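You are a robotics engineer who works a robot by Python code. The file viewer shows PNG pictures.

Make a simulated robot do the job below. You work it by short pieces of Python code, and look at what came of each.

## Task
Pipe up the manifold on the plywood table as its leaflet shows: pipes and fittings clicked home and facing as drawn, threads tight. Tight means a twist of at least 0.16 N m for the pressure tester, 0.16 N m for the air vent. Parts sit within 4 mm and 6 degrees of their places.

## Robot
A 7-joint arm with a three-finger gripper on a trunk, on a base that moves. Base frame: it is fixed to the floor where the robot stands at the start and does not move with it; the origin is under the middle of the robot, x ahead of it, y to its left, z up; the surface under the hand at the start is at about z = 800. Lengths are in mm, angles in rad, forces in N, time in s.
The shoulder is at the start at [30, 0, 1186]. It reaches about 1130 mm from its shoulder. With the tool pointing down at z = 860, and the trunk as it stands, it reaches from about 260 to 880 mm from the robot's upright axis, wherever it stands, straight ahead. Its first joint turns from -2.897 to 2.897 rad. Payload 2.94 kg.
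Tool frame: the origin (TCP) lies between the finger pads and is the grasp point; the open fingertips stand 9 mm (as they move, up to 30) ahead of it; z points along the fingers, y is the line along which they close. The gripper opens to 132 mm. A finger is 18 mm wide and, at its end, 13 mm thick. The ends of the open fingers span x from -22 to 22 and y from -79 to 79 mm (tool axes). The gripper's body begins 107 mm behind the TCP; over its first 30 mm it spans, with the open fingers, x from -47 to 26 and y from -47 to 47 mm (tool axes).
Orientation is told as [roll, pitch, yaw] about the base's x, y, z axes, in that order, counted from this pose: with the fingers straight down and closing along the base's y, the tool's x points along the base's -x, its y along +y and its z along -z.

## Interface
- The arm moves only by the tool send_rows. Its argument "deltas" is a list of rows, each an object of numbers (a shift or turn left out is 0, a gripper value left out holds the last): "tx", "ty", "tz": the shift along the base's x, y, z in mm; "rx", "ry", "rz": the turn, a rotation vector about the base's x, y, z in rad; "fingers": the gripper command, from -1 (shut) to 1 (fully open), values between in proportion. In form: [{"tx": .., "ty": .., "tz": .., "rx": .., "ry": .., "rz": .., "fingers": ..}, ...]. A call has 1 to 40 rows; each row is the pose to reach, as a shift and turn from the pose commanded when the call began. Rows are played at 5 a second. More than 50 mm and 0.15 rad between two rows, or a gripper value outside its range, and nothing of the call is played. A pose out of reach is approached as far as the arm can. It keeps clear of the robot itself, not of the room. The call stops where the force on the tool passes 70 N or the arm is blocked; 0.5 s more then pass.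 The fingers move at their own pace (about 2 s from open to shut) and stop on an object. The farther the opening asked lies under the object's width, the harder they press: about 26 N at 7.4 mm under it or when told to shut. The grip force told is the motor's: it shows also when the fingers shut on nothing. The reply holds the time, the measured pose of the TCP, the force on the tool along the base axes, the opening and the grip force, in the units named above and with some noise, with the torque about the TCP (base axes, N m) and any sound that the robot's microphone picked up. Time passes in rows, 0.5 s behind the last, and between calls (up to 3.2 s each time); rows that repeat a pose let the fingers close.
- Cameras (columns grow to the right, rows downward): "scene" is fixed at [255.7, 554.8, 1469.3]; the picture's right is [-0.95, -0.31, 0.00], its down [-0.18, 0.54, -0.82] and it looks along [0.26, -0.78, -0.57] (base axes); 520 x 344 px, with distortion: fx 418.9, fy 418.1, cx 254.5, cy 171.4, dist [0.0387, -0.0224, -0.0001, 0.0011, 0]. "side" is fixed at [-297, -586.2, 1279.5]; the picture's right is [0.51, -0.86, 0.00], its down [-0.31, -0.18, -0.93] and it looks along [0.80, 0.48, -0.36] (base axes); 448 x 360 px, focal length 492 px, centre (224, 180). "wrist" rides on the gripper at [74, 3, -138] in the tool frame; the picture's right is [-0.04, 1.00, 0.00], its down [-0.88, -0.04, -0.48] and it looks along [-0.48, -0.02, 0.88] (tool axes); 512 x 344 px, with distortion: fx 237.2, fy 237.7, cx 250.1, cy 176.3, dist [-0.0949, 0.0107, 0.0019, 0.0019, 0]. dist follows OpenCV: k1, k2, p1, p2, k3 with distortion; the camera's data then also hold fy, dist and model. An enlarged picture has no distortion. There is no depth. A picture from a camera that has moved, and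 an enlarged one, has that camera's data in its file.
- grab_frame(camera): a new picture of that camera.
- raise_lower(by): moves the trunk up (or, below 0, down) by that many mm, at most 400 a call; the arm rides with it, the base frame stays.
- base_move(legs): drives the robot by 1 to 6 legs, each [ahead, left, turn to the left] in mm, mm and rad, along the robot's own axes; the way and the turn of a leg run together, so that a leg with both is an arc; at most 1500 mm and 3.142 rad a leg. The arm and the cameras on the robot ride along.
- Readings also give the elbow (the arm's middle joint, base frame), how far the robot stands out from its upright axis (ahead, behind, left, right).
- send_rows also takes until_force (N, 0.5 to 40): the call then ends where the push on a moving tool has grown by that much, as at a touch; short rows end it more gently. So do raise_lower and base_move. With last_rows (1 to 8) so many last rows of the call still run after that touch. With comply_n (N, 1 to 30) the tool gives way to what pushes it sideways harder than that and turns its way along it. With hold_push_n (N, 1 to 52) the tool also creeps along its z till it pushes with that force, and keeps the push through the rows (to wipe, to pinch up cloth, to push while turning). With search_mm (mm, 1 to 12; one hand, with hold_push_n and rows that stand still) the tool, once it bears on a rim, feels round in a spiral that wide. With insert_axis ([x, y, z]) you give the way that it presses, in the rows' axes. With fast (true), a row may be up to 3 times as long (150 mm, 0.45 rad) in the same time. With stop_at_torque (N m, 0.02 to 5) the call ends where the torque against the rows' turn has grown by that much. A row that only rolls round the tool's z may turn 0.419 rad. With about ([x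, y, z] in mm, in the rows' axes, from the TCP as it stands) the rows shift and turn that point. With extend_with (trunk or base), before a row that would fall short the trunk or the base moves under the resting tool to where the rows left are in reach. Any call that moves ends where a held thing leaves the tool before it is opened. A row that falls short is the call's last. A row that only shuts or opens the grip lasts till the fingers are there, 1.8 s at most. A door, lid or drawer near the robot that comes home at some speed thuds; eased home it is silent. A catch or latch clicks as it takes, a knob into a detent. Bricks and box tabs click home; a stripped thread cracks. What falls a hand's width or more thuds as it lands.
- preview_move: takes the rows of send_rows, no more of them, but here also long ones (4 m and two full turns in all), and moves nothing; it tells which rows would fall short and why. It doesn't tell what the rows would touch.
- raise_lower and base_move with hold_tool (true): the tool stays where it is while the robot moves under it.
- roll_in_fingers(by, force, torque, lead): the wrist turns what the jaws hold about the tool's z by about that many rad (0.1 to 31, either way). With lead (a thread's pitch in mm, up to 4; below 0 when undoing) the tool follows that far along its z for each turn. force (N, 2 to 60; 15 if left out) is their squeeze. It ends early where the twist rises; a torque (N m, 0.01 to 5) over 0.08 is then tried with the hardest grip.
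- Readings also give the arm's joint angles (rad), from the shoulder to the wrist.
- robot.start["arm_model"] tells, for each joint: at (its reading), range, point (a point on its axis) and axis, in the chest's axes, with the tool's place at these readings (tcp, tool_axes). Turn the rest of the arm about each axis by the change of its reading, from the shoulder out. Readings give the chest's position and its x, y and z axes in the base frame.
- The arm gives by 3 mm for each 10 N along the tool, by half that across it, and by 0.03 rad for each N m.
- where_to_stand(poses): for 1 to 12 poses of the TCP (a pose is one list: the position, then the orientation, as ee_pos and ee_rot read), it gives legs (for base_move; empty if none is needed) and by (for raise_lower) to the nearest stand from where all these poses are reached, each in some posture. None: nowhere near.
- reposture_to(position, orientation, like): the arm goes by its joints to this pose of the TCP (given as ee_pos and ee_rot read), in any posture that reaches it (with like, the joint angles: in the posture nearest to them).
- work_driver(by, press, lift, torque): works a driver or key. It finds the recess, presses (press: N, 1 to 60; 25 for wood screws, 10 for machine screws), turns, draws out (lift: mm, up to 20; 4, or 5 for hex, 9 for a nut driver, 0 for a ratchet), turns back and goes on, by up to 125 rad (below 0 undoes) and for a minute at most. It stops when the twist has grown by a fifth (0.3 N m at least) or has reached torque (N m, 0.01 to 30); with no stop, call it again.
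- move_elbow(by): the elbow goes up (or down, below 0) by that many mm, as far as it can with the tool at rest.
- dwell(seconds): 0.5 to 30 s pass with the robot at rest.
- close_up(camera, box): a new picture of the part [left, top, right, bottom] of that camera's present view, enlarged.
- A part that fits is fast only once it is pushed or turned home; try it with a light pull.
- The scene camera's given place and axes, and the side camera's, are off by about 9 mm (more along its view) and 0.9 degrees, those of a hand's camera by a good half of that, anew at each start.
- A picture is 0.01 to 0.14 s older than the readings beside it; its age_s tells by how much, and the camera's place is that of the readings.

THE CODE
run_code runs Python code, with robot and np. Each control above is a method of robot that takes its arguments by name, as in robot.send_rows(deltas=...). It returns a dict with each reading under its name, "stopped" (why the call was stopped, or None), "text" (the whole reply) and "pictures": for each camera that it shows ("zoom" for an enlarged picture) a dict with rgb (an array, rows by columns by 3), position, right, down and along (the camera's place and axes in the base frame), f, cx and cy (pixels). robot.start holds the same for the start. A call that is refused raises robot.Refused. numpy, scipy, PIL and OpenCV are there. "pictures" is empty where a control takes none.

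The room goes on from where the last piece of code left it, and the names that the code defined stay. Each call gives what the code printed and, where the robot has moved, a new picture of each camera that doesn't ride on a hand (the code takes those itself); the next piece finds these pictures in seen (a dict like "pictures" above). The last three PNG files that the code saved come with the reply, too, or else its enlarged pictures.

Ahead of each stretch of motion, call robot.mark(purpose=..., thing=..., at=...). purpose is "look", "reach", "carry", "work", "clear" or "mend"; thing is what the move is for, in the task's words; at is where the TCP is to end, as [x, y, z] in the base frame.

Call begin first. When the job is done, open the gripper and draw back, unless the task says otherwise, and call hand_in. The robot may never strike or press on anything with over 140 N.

Request:
begin()

```text
The code runs in /workdir/runs/start0.
time: 0.0
ee_pos: [496.7, -43.1, 1081.1]
ee_rot: [0.0, 0.002, 0.001]
force: [0.2, -0.9, -1.0]
torque: [0.02, 0.0, 0.0]
width: 132.1
finger_force: 0.0
joint angles: [0.096, 0.0, 0.419, 1.883, 0.0, 0.836, -0.096]
elbow: [157.2, -12.0, 1598.7]
trunk travel left (down, up): [-250.0, 290.0]
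robot x, y, heading: [2.4, 2.9, -0.004]
stands out: [552.0, 270.0, 273.0, 270.0]
chest position: [5.0, 0.9, 1184.2]
chest axes: [[1.0, 0.0, -0.0035], [0.0, 1.0, -0.0006], [0.0035, 0.0006, 1.0]]
at 0 s; pictures: scene, side
```

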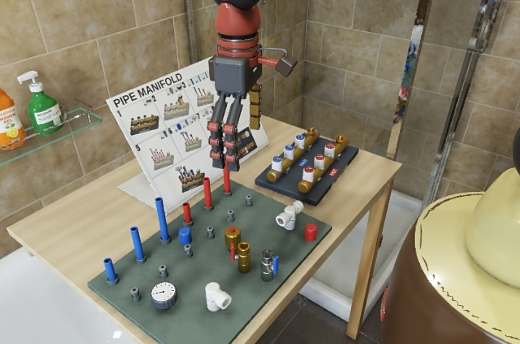

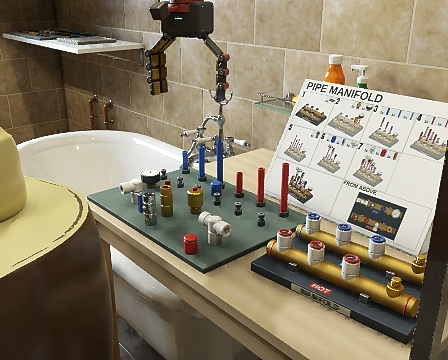

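```python
from PIL import Image
import cv2, os
print(robot.start.keys())
print(robot.start['arm_model'])
def save(p,name,scale=1):
    im=Image.fromarray(p['rgb'] if isinstance(p,dict) else p)
    if scale!=1: im=im.resize((int(im.width*scale),int(im.height*scale)),Image.LANCZOS)
    im.save(name)
r=robot.close_up(camera='side',box=[265,70,448,260]); z1=r['pictures']['zoom']; print(z1['rgb'].shape); save(z1,'a.png')
r=robot.close_up(camera='scene',box=[100,50,280,215]); z2=r['pictures']['zoom']; save(z2,'b.png')
r=robot.grab_frame(camera='wrist'); w=r['pictures']['wrist']; save(w,'c.png',2)
print({k:v for k,v in w.items() if k!='rgb'})
print({k:v for k,v in z1.items() if k!='rgb'})
```

```text
dict_keys(['stopped', 'text', 'time', 'ee_pos', 'ee_rot', 'force', 'torque', 'width', 'finger_force', 'joint angles', 'elbow', 'trunk travel left (down, up)', 'robot x, y, heading', 'stands out', 'chest position', 'chest axes', 'pictures', 'arm_model'])
{'at': [0.09582, 0.00087, 0.41853, 1.88391, 0.00017, 0.83566, -0.09599], 'range': [[-2.86234, 2.86234], [-1.46608, 2.05949], [-0.45379, 1.65806], [0.03491, 2.56563], [-2.86234, 2.86234], [-2.00713, 2.00713], [-3.00197, 3.00197]], 'point': [[26.4, -0.6, -176.8], [25.8, -0.8, 1.2], [25.2, -0.9, 224.8], [152.9, -13.4, 412.5], [278.6, -25.4, 355.5], [487.0, -45.2, 168.5], [487.4, -45.2, 98.5]], 'axis': [[0.0035, 0.0006, -1.0], [0.0956, 0.9954, 0.001], [0.0956, 0.9954, 0.001], [0.0956, 0.9954, 0.001], [0.7424, -0.0707, -0.6662], [0.0958, 0.9954, 0.0012], [0.0061, 0.0006, -1.0]], 'slides': [False, False, False, False, False, False, False], 'tcp': [488.6, -45.1, -99.5], 'tool_axes': [[-1.0, 0.0, -0.0061], [0.0, 1.0, 0.0006], [0.0061, 0.0006, -1.0]]}
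(360, 448, 3)
{'position': array([ 422.6,  -41.4, 1217.7]), 'right': array([ 4.350e-02,  9.991e-01, -4.000e-04]), 'down': array([ 0.8793, -0.038 ,  0.4749]), 'along': array([ 0.4745, -0.0211, -0.8801]), 'f': 237.2, 'cx': 250.1, 'cy': 176.3, 'fy': 237.7, 'dist': array([-0.0949,  0.0107,  0.0019,  0.0019,  0.    ]), 'model': 'radial', 'age_s': 0.027}
{'position': array([-297. , -586.2, 1279.5]), 'right': array([ 0.509 , -0.8608,  0.    ]), 'down': array([-0.3077, -0.182 , -0.9339]), 'along': array([ 0.8039,  0.4754, -0.3575]), 'f': 932.4, 'cx': 23.6, 'cy': 208.4, 'age_s': 0.064}
at 0 s; pictures: a.png, b.png, c.png
```

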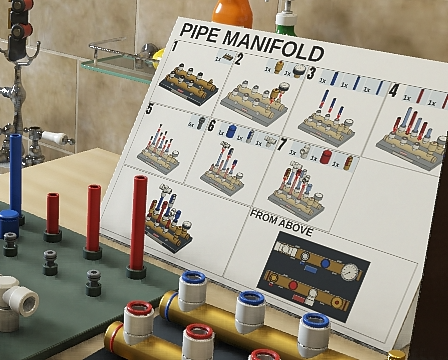

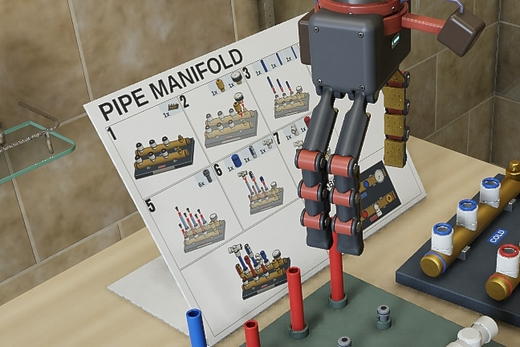

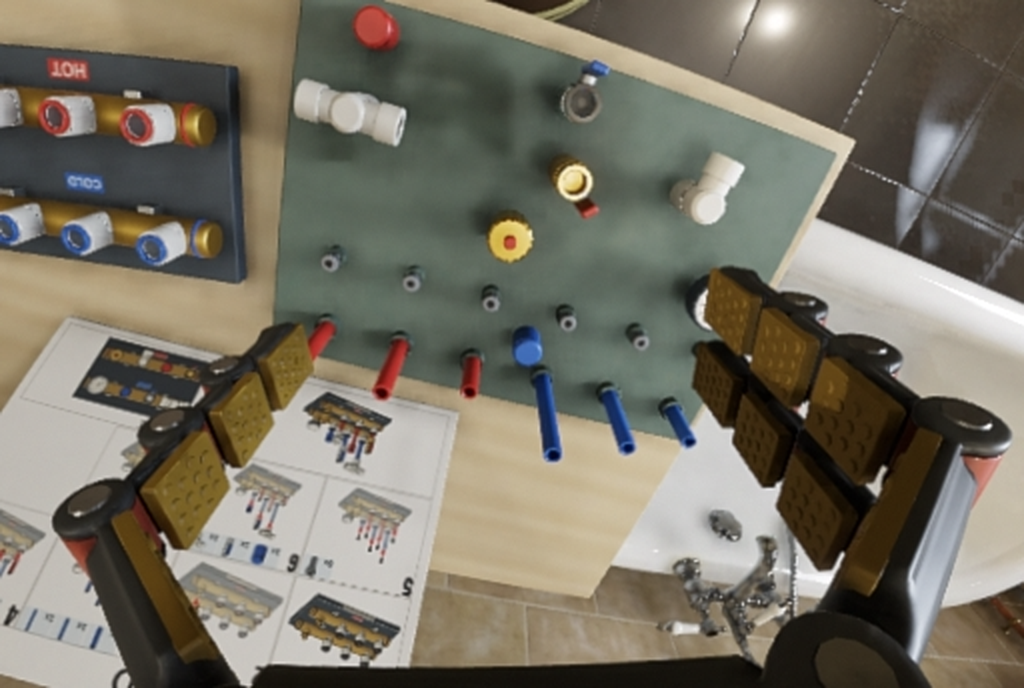

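```python
def cu(cam,box):
    r=robot.close_up(camera=cam,box=list(box)); return r['pictures']['zoom']
def mosaic(ims,cols,name,scale=1):
    ims=[i['rgb'] if isinstance(i,dict) else i for i in ims]
    h=max(i.shape[0] for i in ims); w=max(i.shape[1] for i in ims)
    rows=(len(ims)+cols-1)//cols
    M=np.zeros((rows*h,cols*w,3),np.uint8)
    for k,i in enumerate(ims):
        M[(k//cols)*h:(k//cols)*h+i.shape[0],(k%cols)*w:(k%cols)*w+i.shape[1]]=i
    save(M,name,scale)
def cuc(cam,c,zoom=6):
    W,H={'side':(448,360),'scene':(520,344),'wrist':(512,344)}[cam]
    w,h=W/zoom,H/zoom
    l=min(max(c[0]-w/2,0),W-w); t=min(max(c[1]-h/2,0),H-h)
    return cu(cam,[int(round(l)),int(round(t)),int(round(l+w)),int(round(t+h))])
a=[cuc('side',c) for c in [(330,112),(385,122),(425,130),(305,148)]]
mosaic(a,2,'a.png',1.6)
b=[cuc('side',c) for c in [(340,155),(380,162),(300,185),(375,212)]]
mosaic(b,2,'b.png',1.6)
```

```text
at 0 s; pictures: a.png, b.png
```

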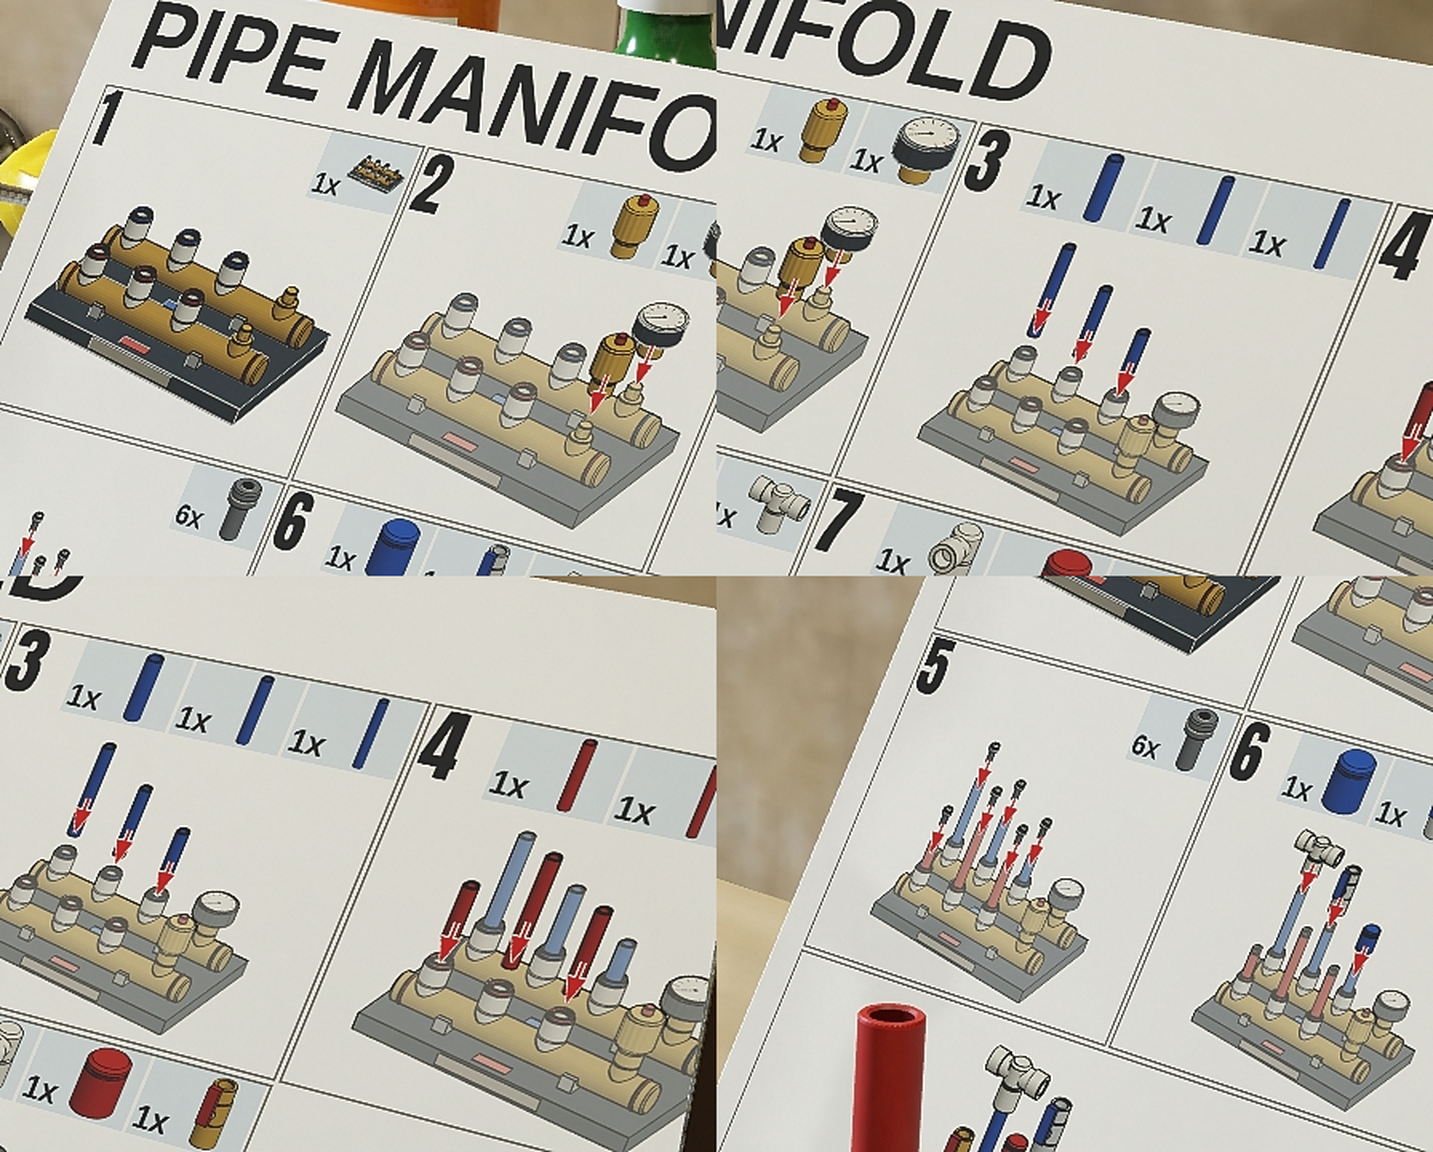

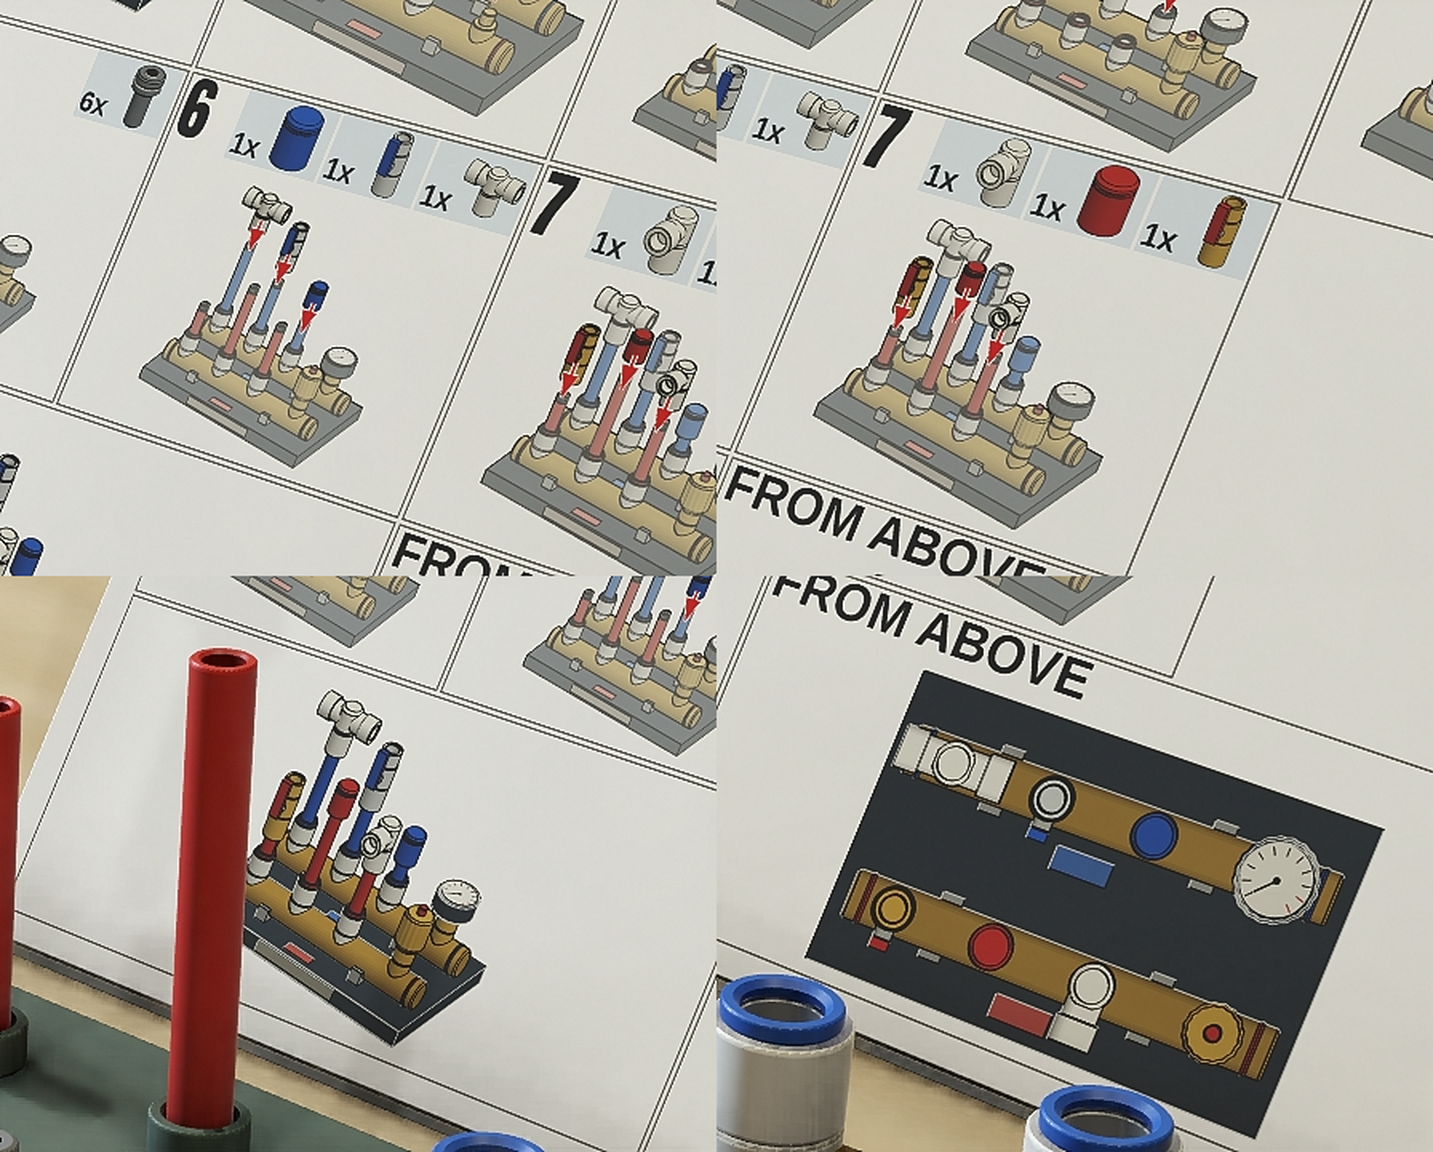

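```python
a=[cuc('side',c,4) for c in [(140,200),(215,225),(310,250),(395,280)]]
mosaic(a,2,'a.png',1.6)
b=[cuc('scene',c,4) for c in [(150,280),(240,265),(290,215),(310,160)]]
mosaic(b,2,'b.png',1.5)
c=[cuc('wrist',c,4) for c in [(60,90),(180,60),(290,80),(200,165),(300,180),(360,120)]]
mosaic(c,2,'c.png',1.5)
```

```text
at 0 s; pictures: a.png, b.png, c.png
```

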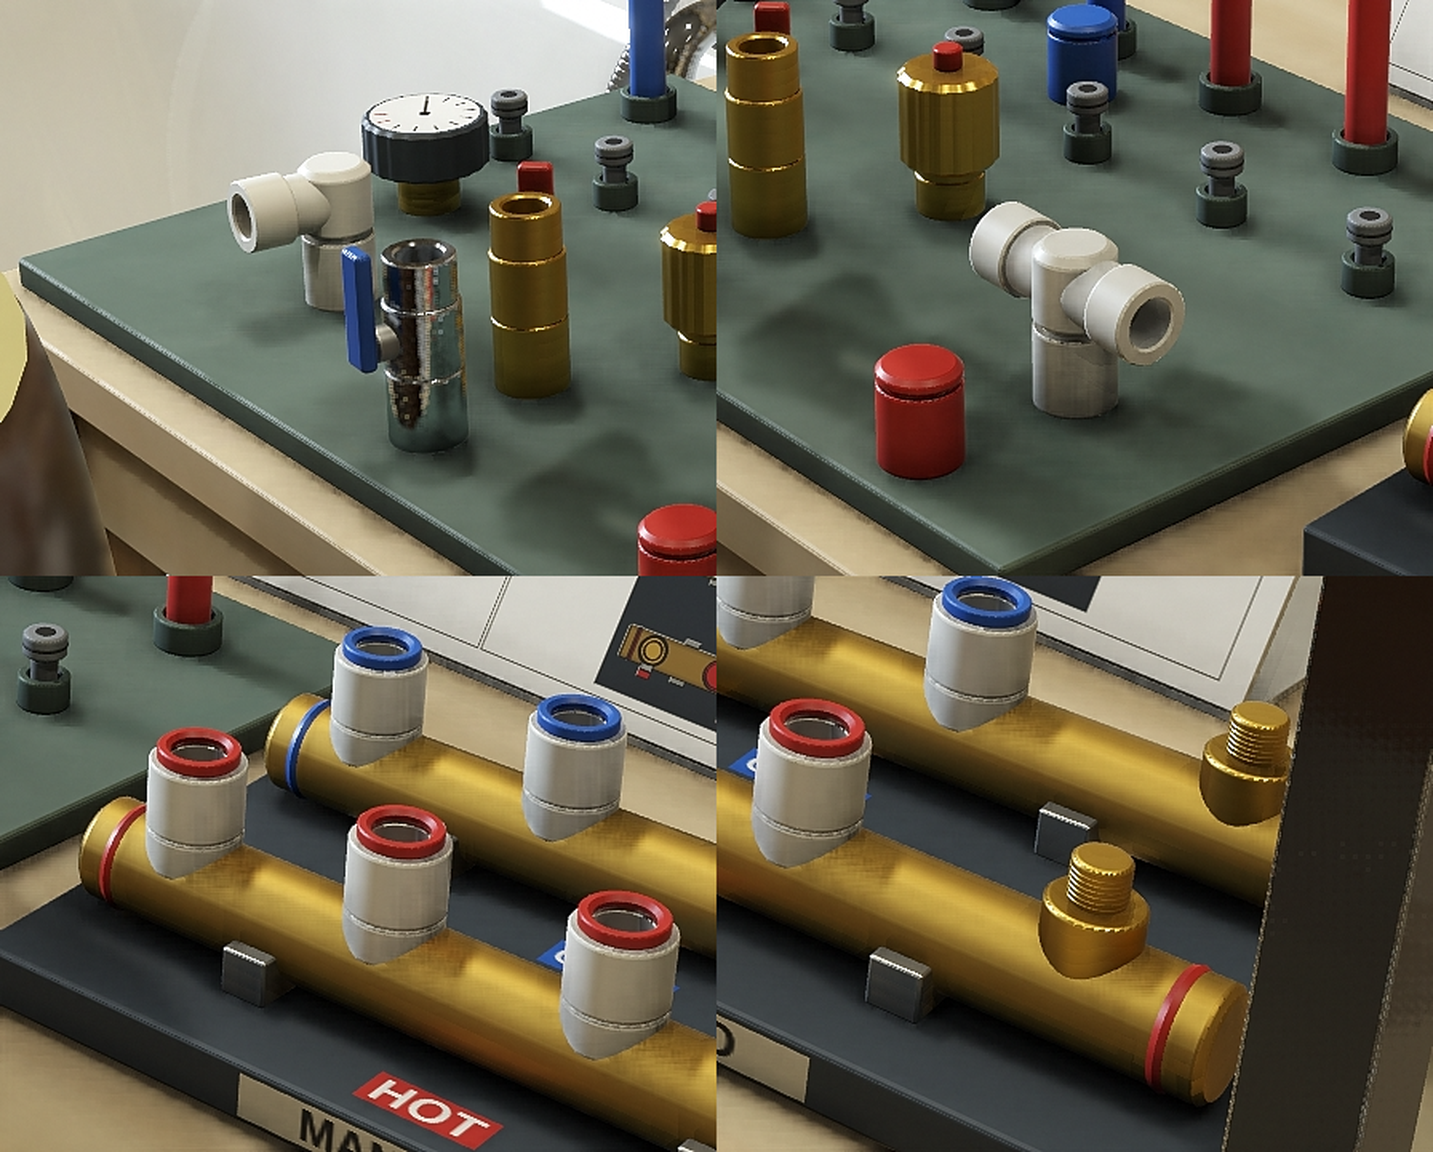

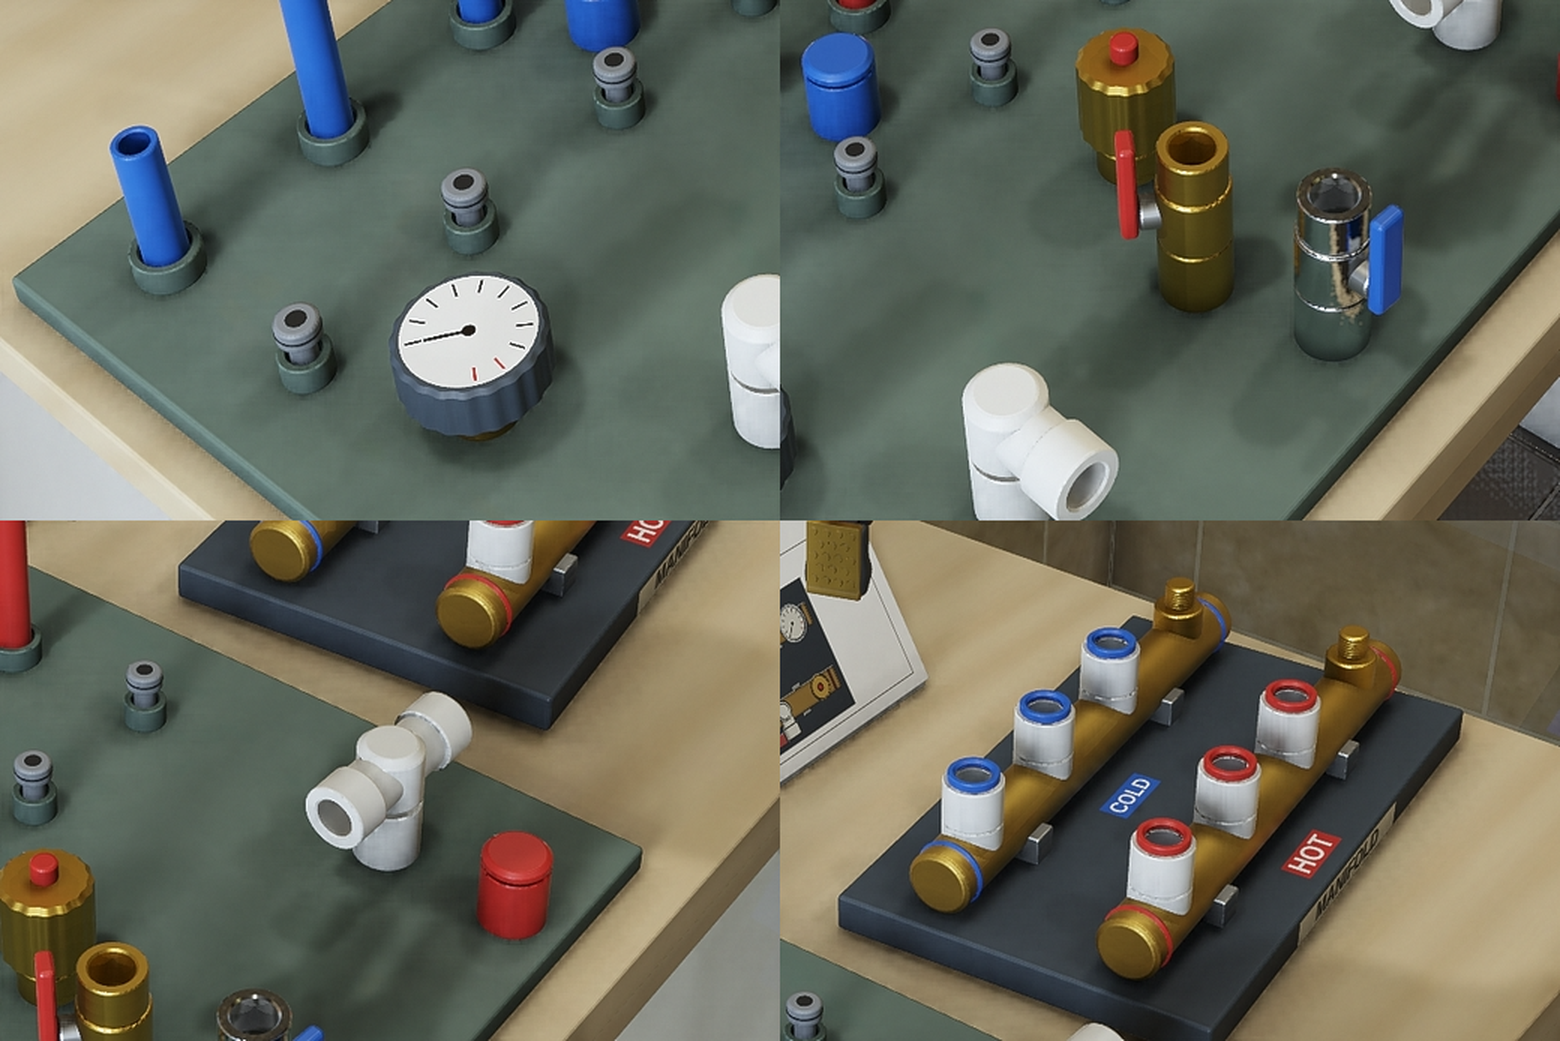

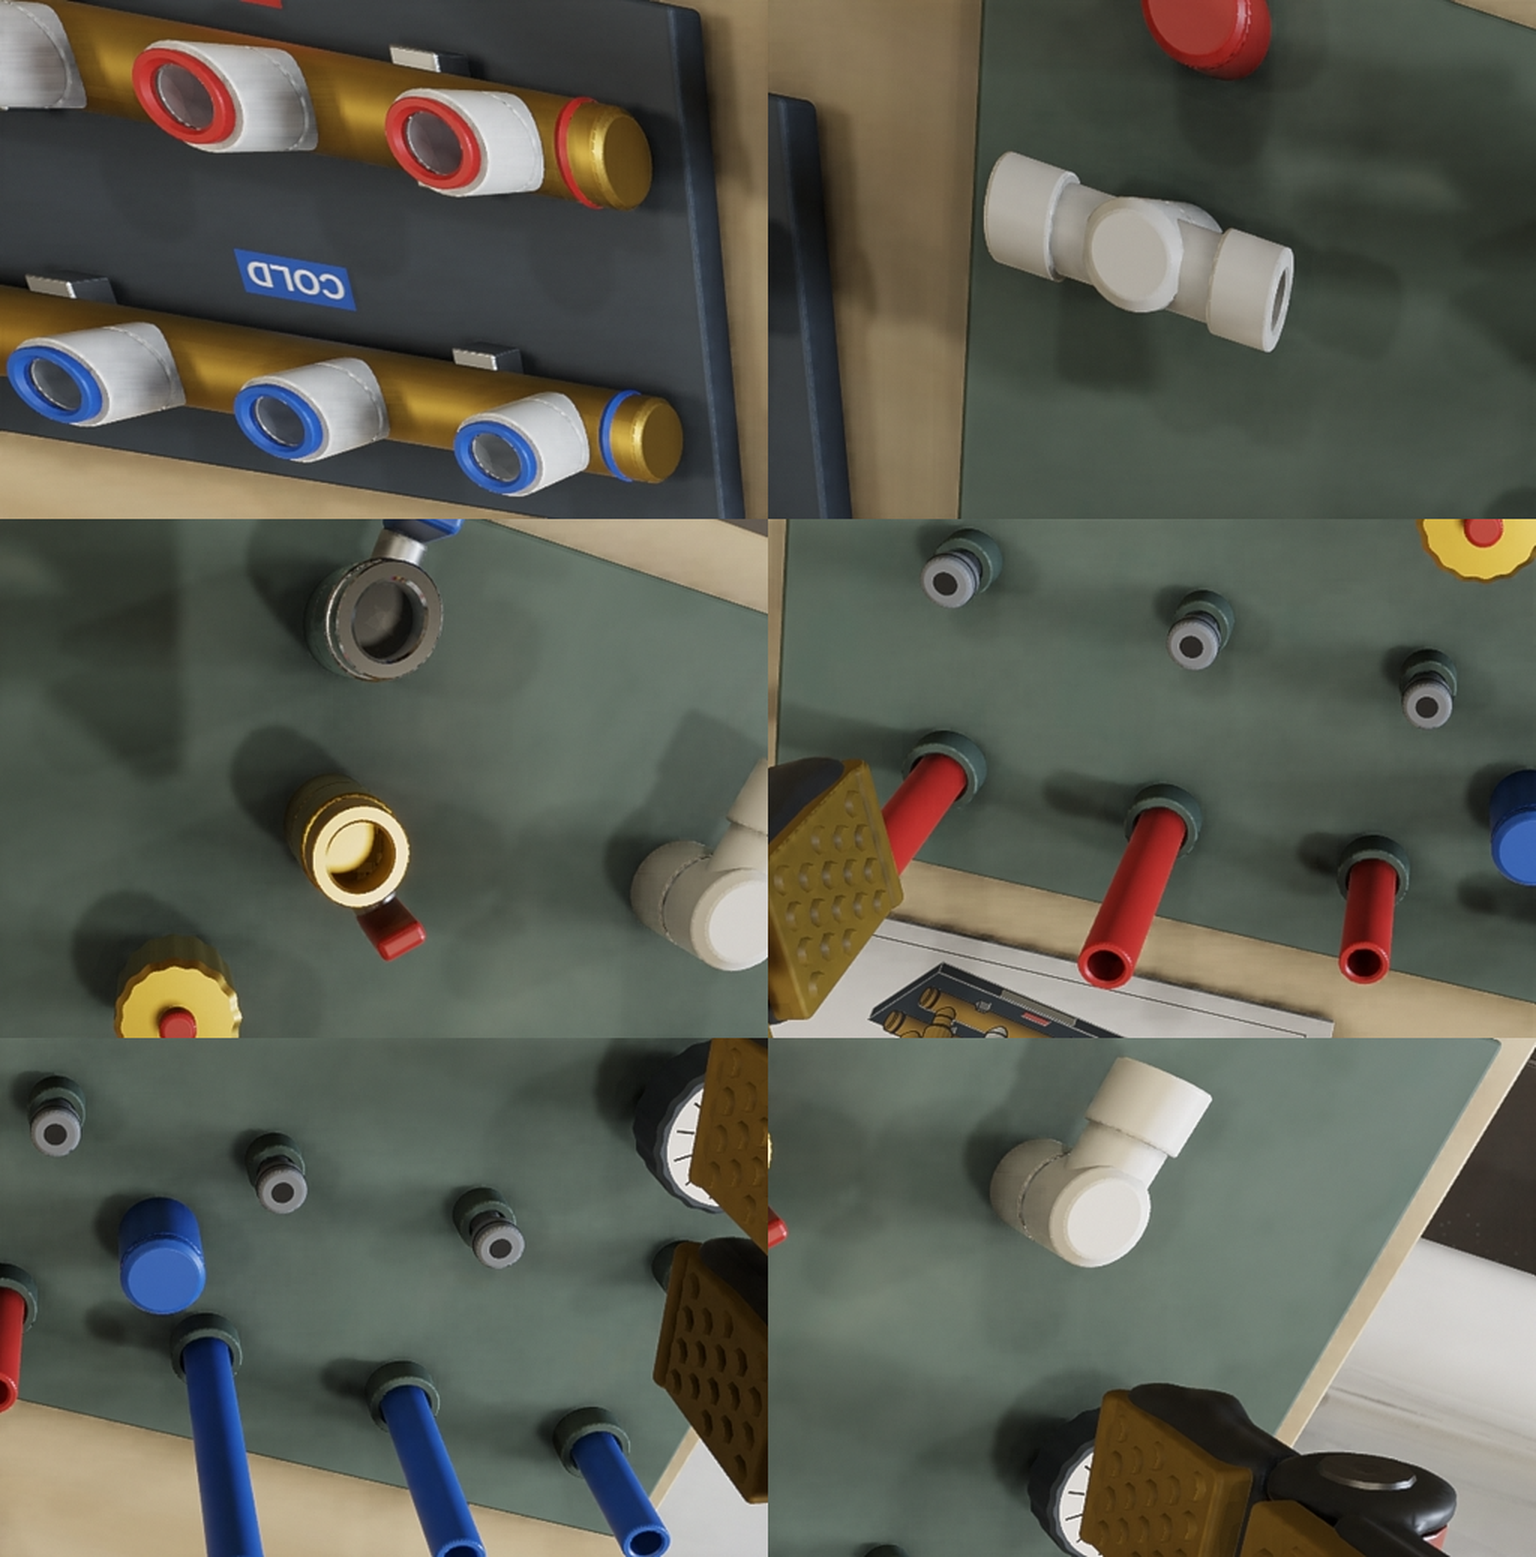

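```python
import pickle, time
from scipy.spatial.transform import Rotation as Rot
from scipy.optimize import least_squares
from scipy import ndimage as ndi
SZ={'side':(448,360),'scene':(520,344),'wrist':(512,344)}
R0=np.array([[-1,0,0],[0,1,0],[0,0,-1.]])
def Rtool(rpy): return Rot.from_euler('xyz',rpy).as_matrix()@R0
def camR(p):
    M=np.array([p['right'],p['down'],p['along']],float).T
    U,_,Vt=np.linalg.svd(M); return U@Vt
def big(cam,box,zoom=6):
    W,H=SZ[cam]; w,h=int(W/zoom),int(H/zoom)
    l,t,r_,b=box
    xs=np.linspace(l,max(l,r_-w),int(np.ceil(max(0,(r_-l-w))/(w*0.8)))+1)
    ys=np.linspace(t,max(t,b-h),int(np.ceil(max(0,(b-t-h))/(h*0.8)))+1)
    tiles=[];rs=[]
    for y in ys:
        for x in xs:
            x0=int(min(max(round(x),0),W-w)); y0=int(min(max(round(y),0),H-h))
            r=robot.close_up(camera=cam,box=[x0,y0,x0+w,y0+h]); tiles.append(r['pictures']['zoom']); rs.append(r)
    f=float(np.median([p['f'] for p in tiles]))
    ext=np.array([[(-p['cx'])/p['f'],(-p['cy'])/p['f'],(W-1-p['cx'])/p['f'],(H-1-p['cy'])/p['f']] for p in tiles])
    cx=-ext[:,0].min()*f; cy=-ext[:,1].min()*f
    BW=int(ext[:,2].max()*f+cx)+1; BH=int(ext[:,3].max()*f+cy)+1
    acc=np.zeros((BH,BW,3),np.float32); ws=np.zeros((BH,BW),np.float32)
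    wy=np.minimum(np.arange(H)+1,H-np.arange(H)); wx=np.minimum(np.arange(W)+1,W-np.arange(W))
    wt=(np.minimum(wy[:,None],40)*np.minimum(wx[None],40)).astype(np.float32)
    Rc=camR(tiles[0])
    for p in tiles:
        s=f/p['f']; A=np.array([[s,0,cx-p['cx']*s],[0,s,cy-p['cy']*s]])
        ww=cv2.warpAffine(wt,A,(BW,BH)); acc+=cv2.warpAffine(p['rgb'],A,(BW,BH),flags=cv2.INTER_CUBIC,borderMode=cv2.BORDER_REPLICATE)*ww[...,None]; ws+=ww
    out=dict(rgb=np.clip(acc/np.maximum(ws,1e-6)[...,None],0,255).astype(np.uint8),f=f,cx=cx,cy=cy,cam=cam)
    for k in ['position','right','down','along']: out[k]=np.mean([p[k] for p in tiles],0)
    out['spread']=max(np.ptp([p[k] for p in tiles],axis=0).max() for k in ['right','down','along'])
    if 'ee_pos' in rs[0]:
        out['ee_pos']=np.mean([r['ee_pos'] for r in rs],0); out['ee_rot']=np.mean([r['ee_rot'] for r in rs],0)
    out['n']=len(tiles)
    return out
t0=time.time()
r=robot.close_up(camera='wrist',box=[100,100,185,157]); print(r.keys()); print(r['text'])
S0=big('scene',[85,0,365,340]); print(S0['rgb'].shape,S0['n'],S0['f'],S0['spread'],time.time()-t0)
D0=big('side',[85,0,430,345]); print(D0['rgb'].shape,D0['n'],D0['f'],D0['spread'],time.time()-t0)
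W0=big('wrist',[0,0,440,250],4); print(W0['rgb'].shape,W0['n'],W0['f'],W0['spread'],time.time()-t0)
save(S0,'a.png');save(D0,'b.png');save(W0,'c.png')
```

```text
dict_keys(['stopped', 'text', '5.49 times; it has an f, cx and cy of its own', 'pictures'])
5.49 times; it has an f, cx and cy of its own
(2057, 1694, 3) 32 2544.1 0.0 43.51192879676819
(2070, 2074, 3) 42 2952.7 0.0 94.71791315078735
(1089, 1885, 3) 20 850.15 0.0 116.58854818344116
at 0 s; pictures: c.png
```

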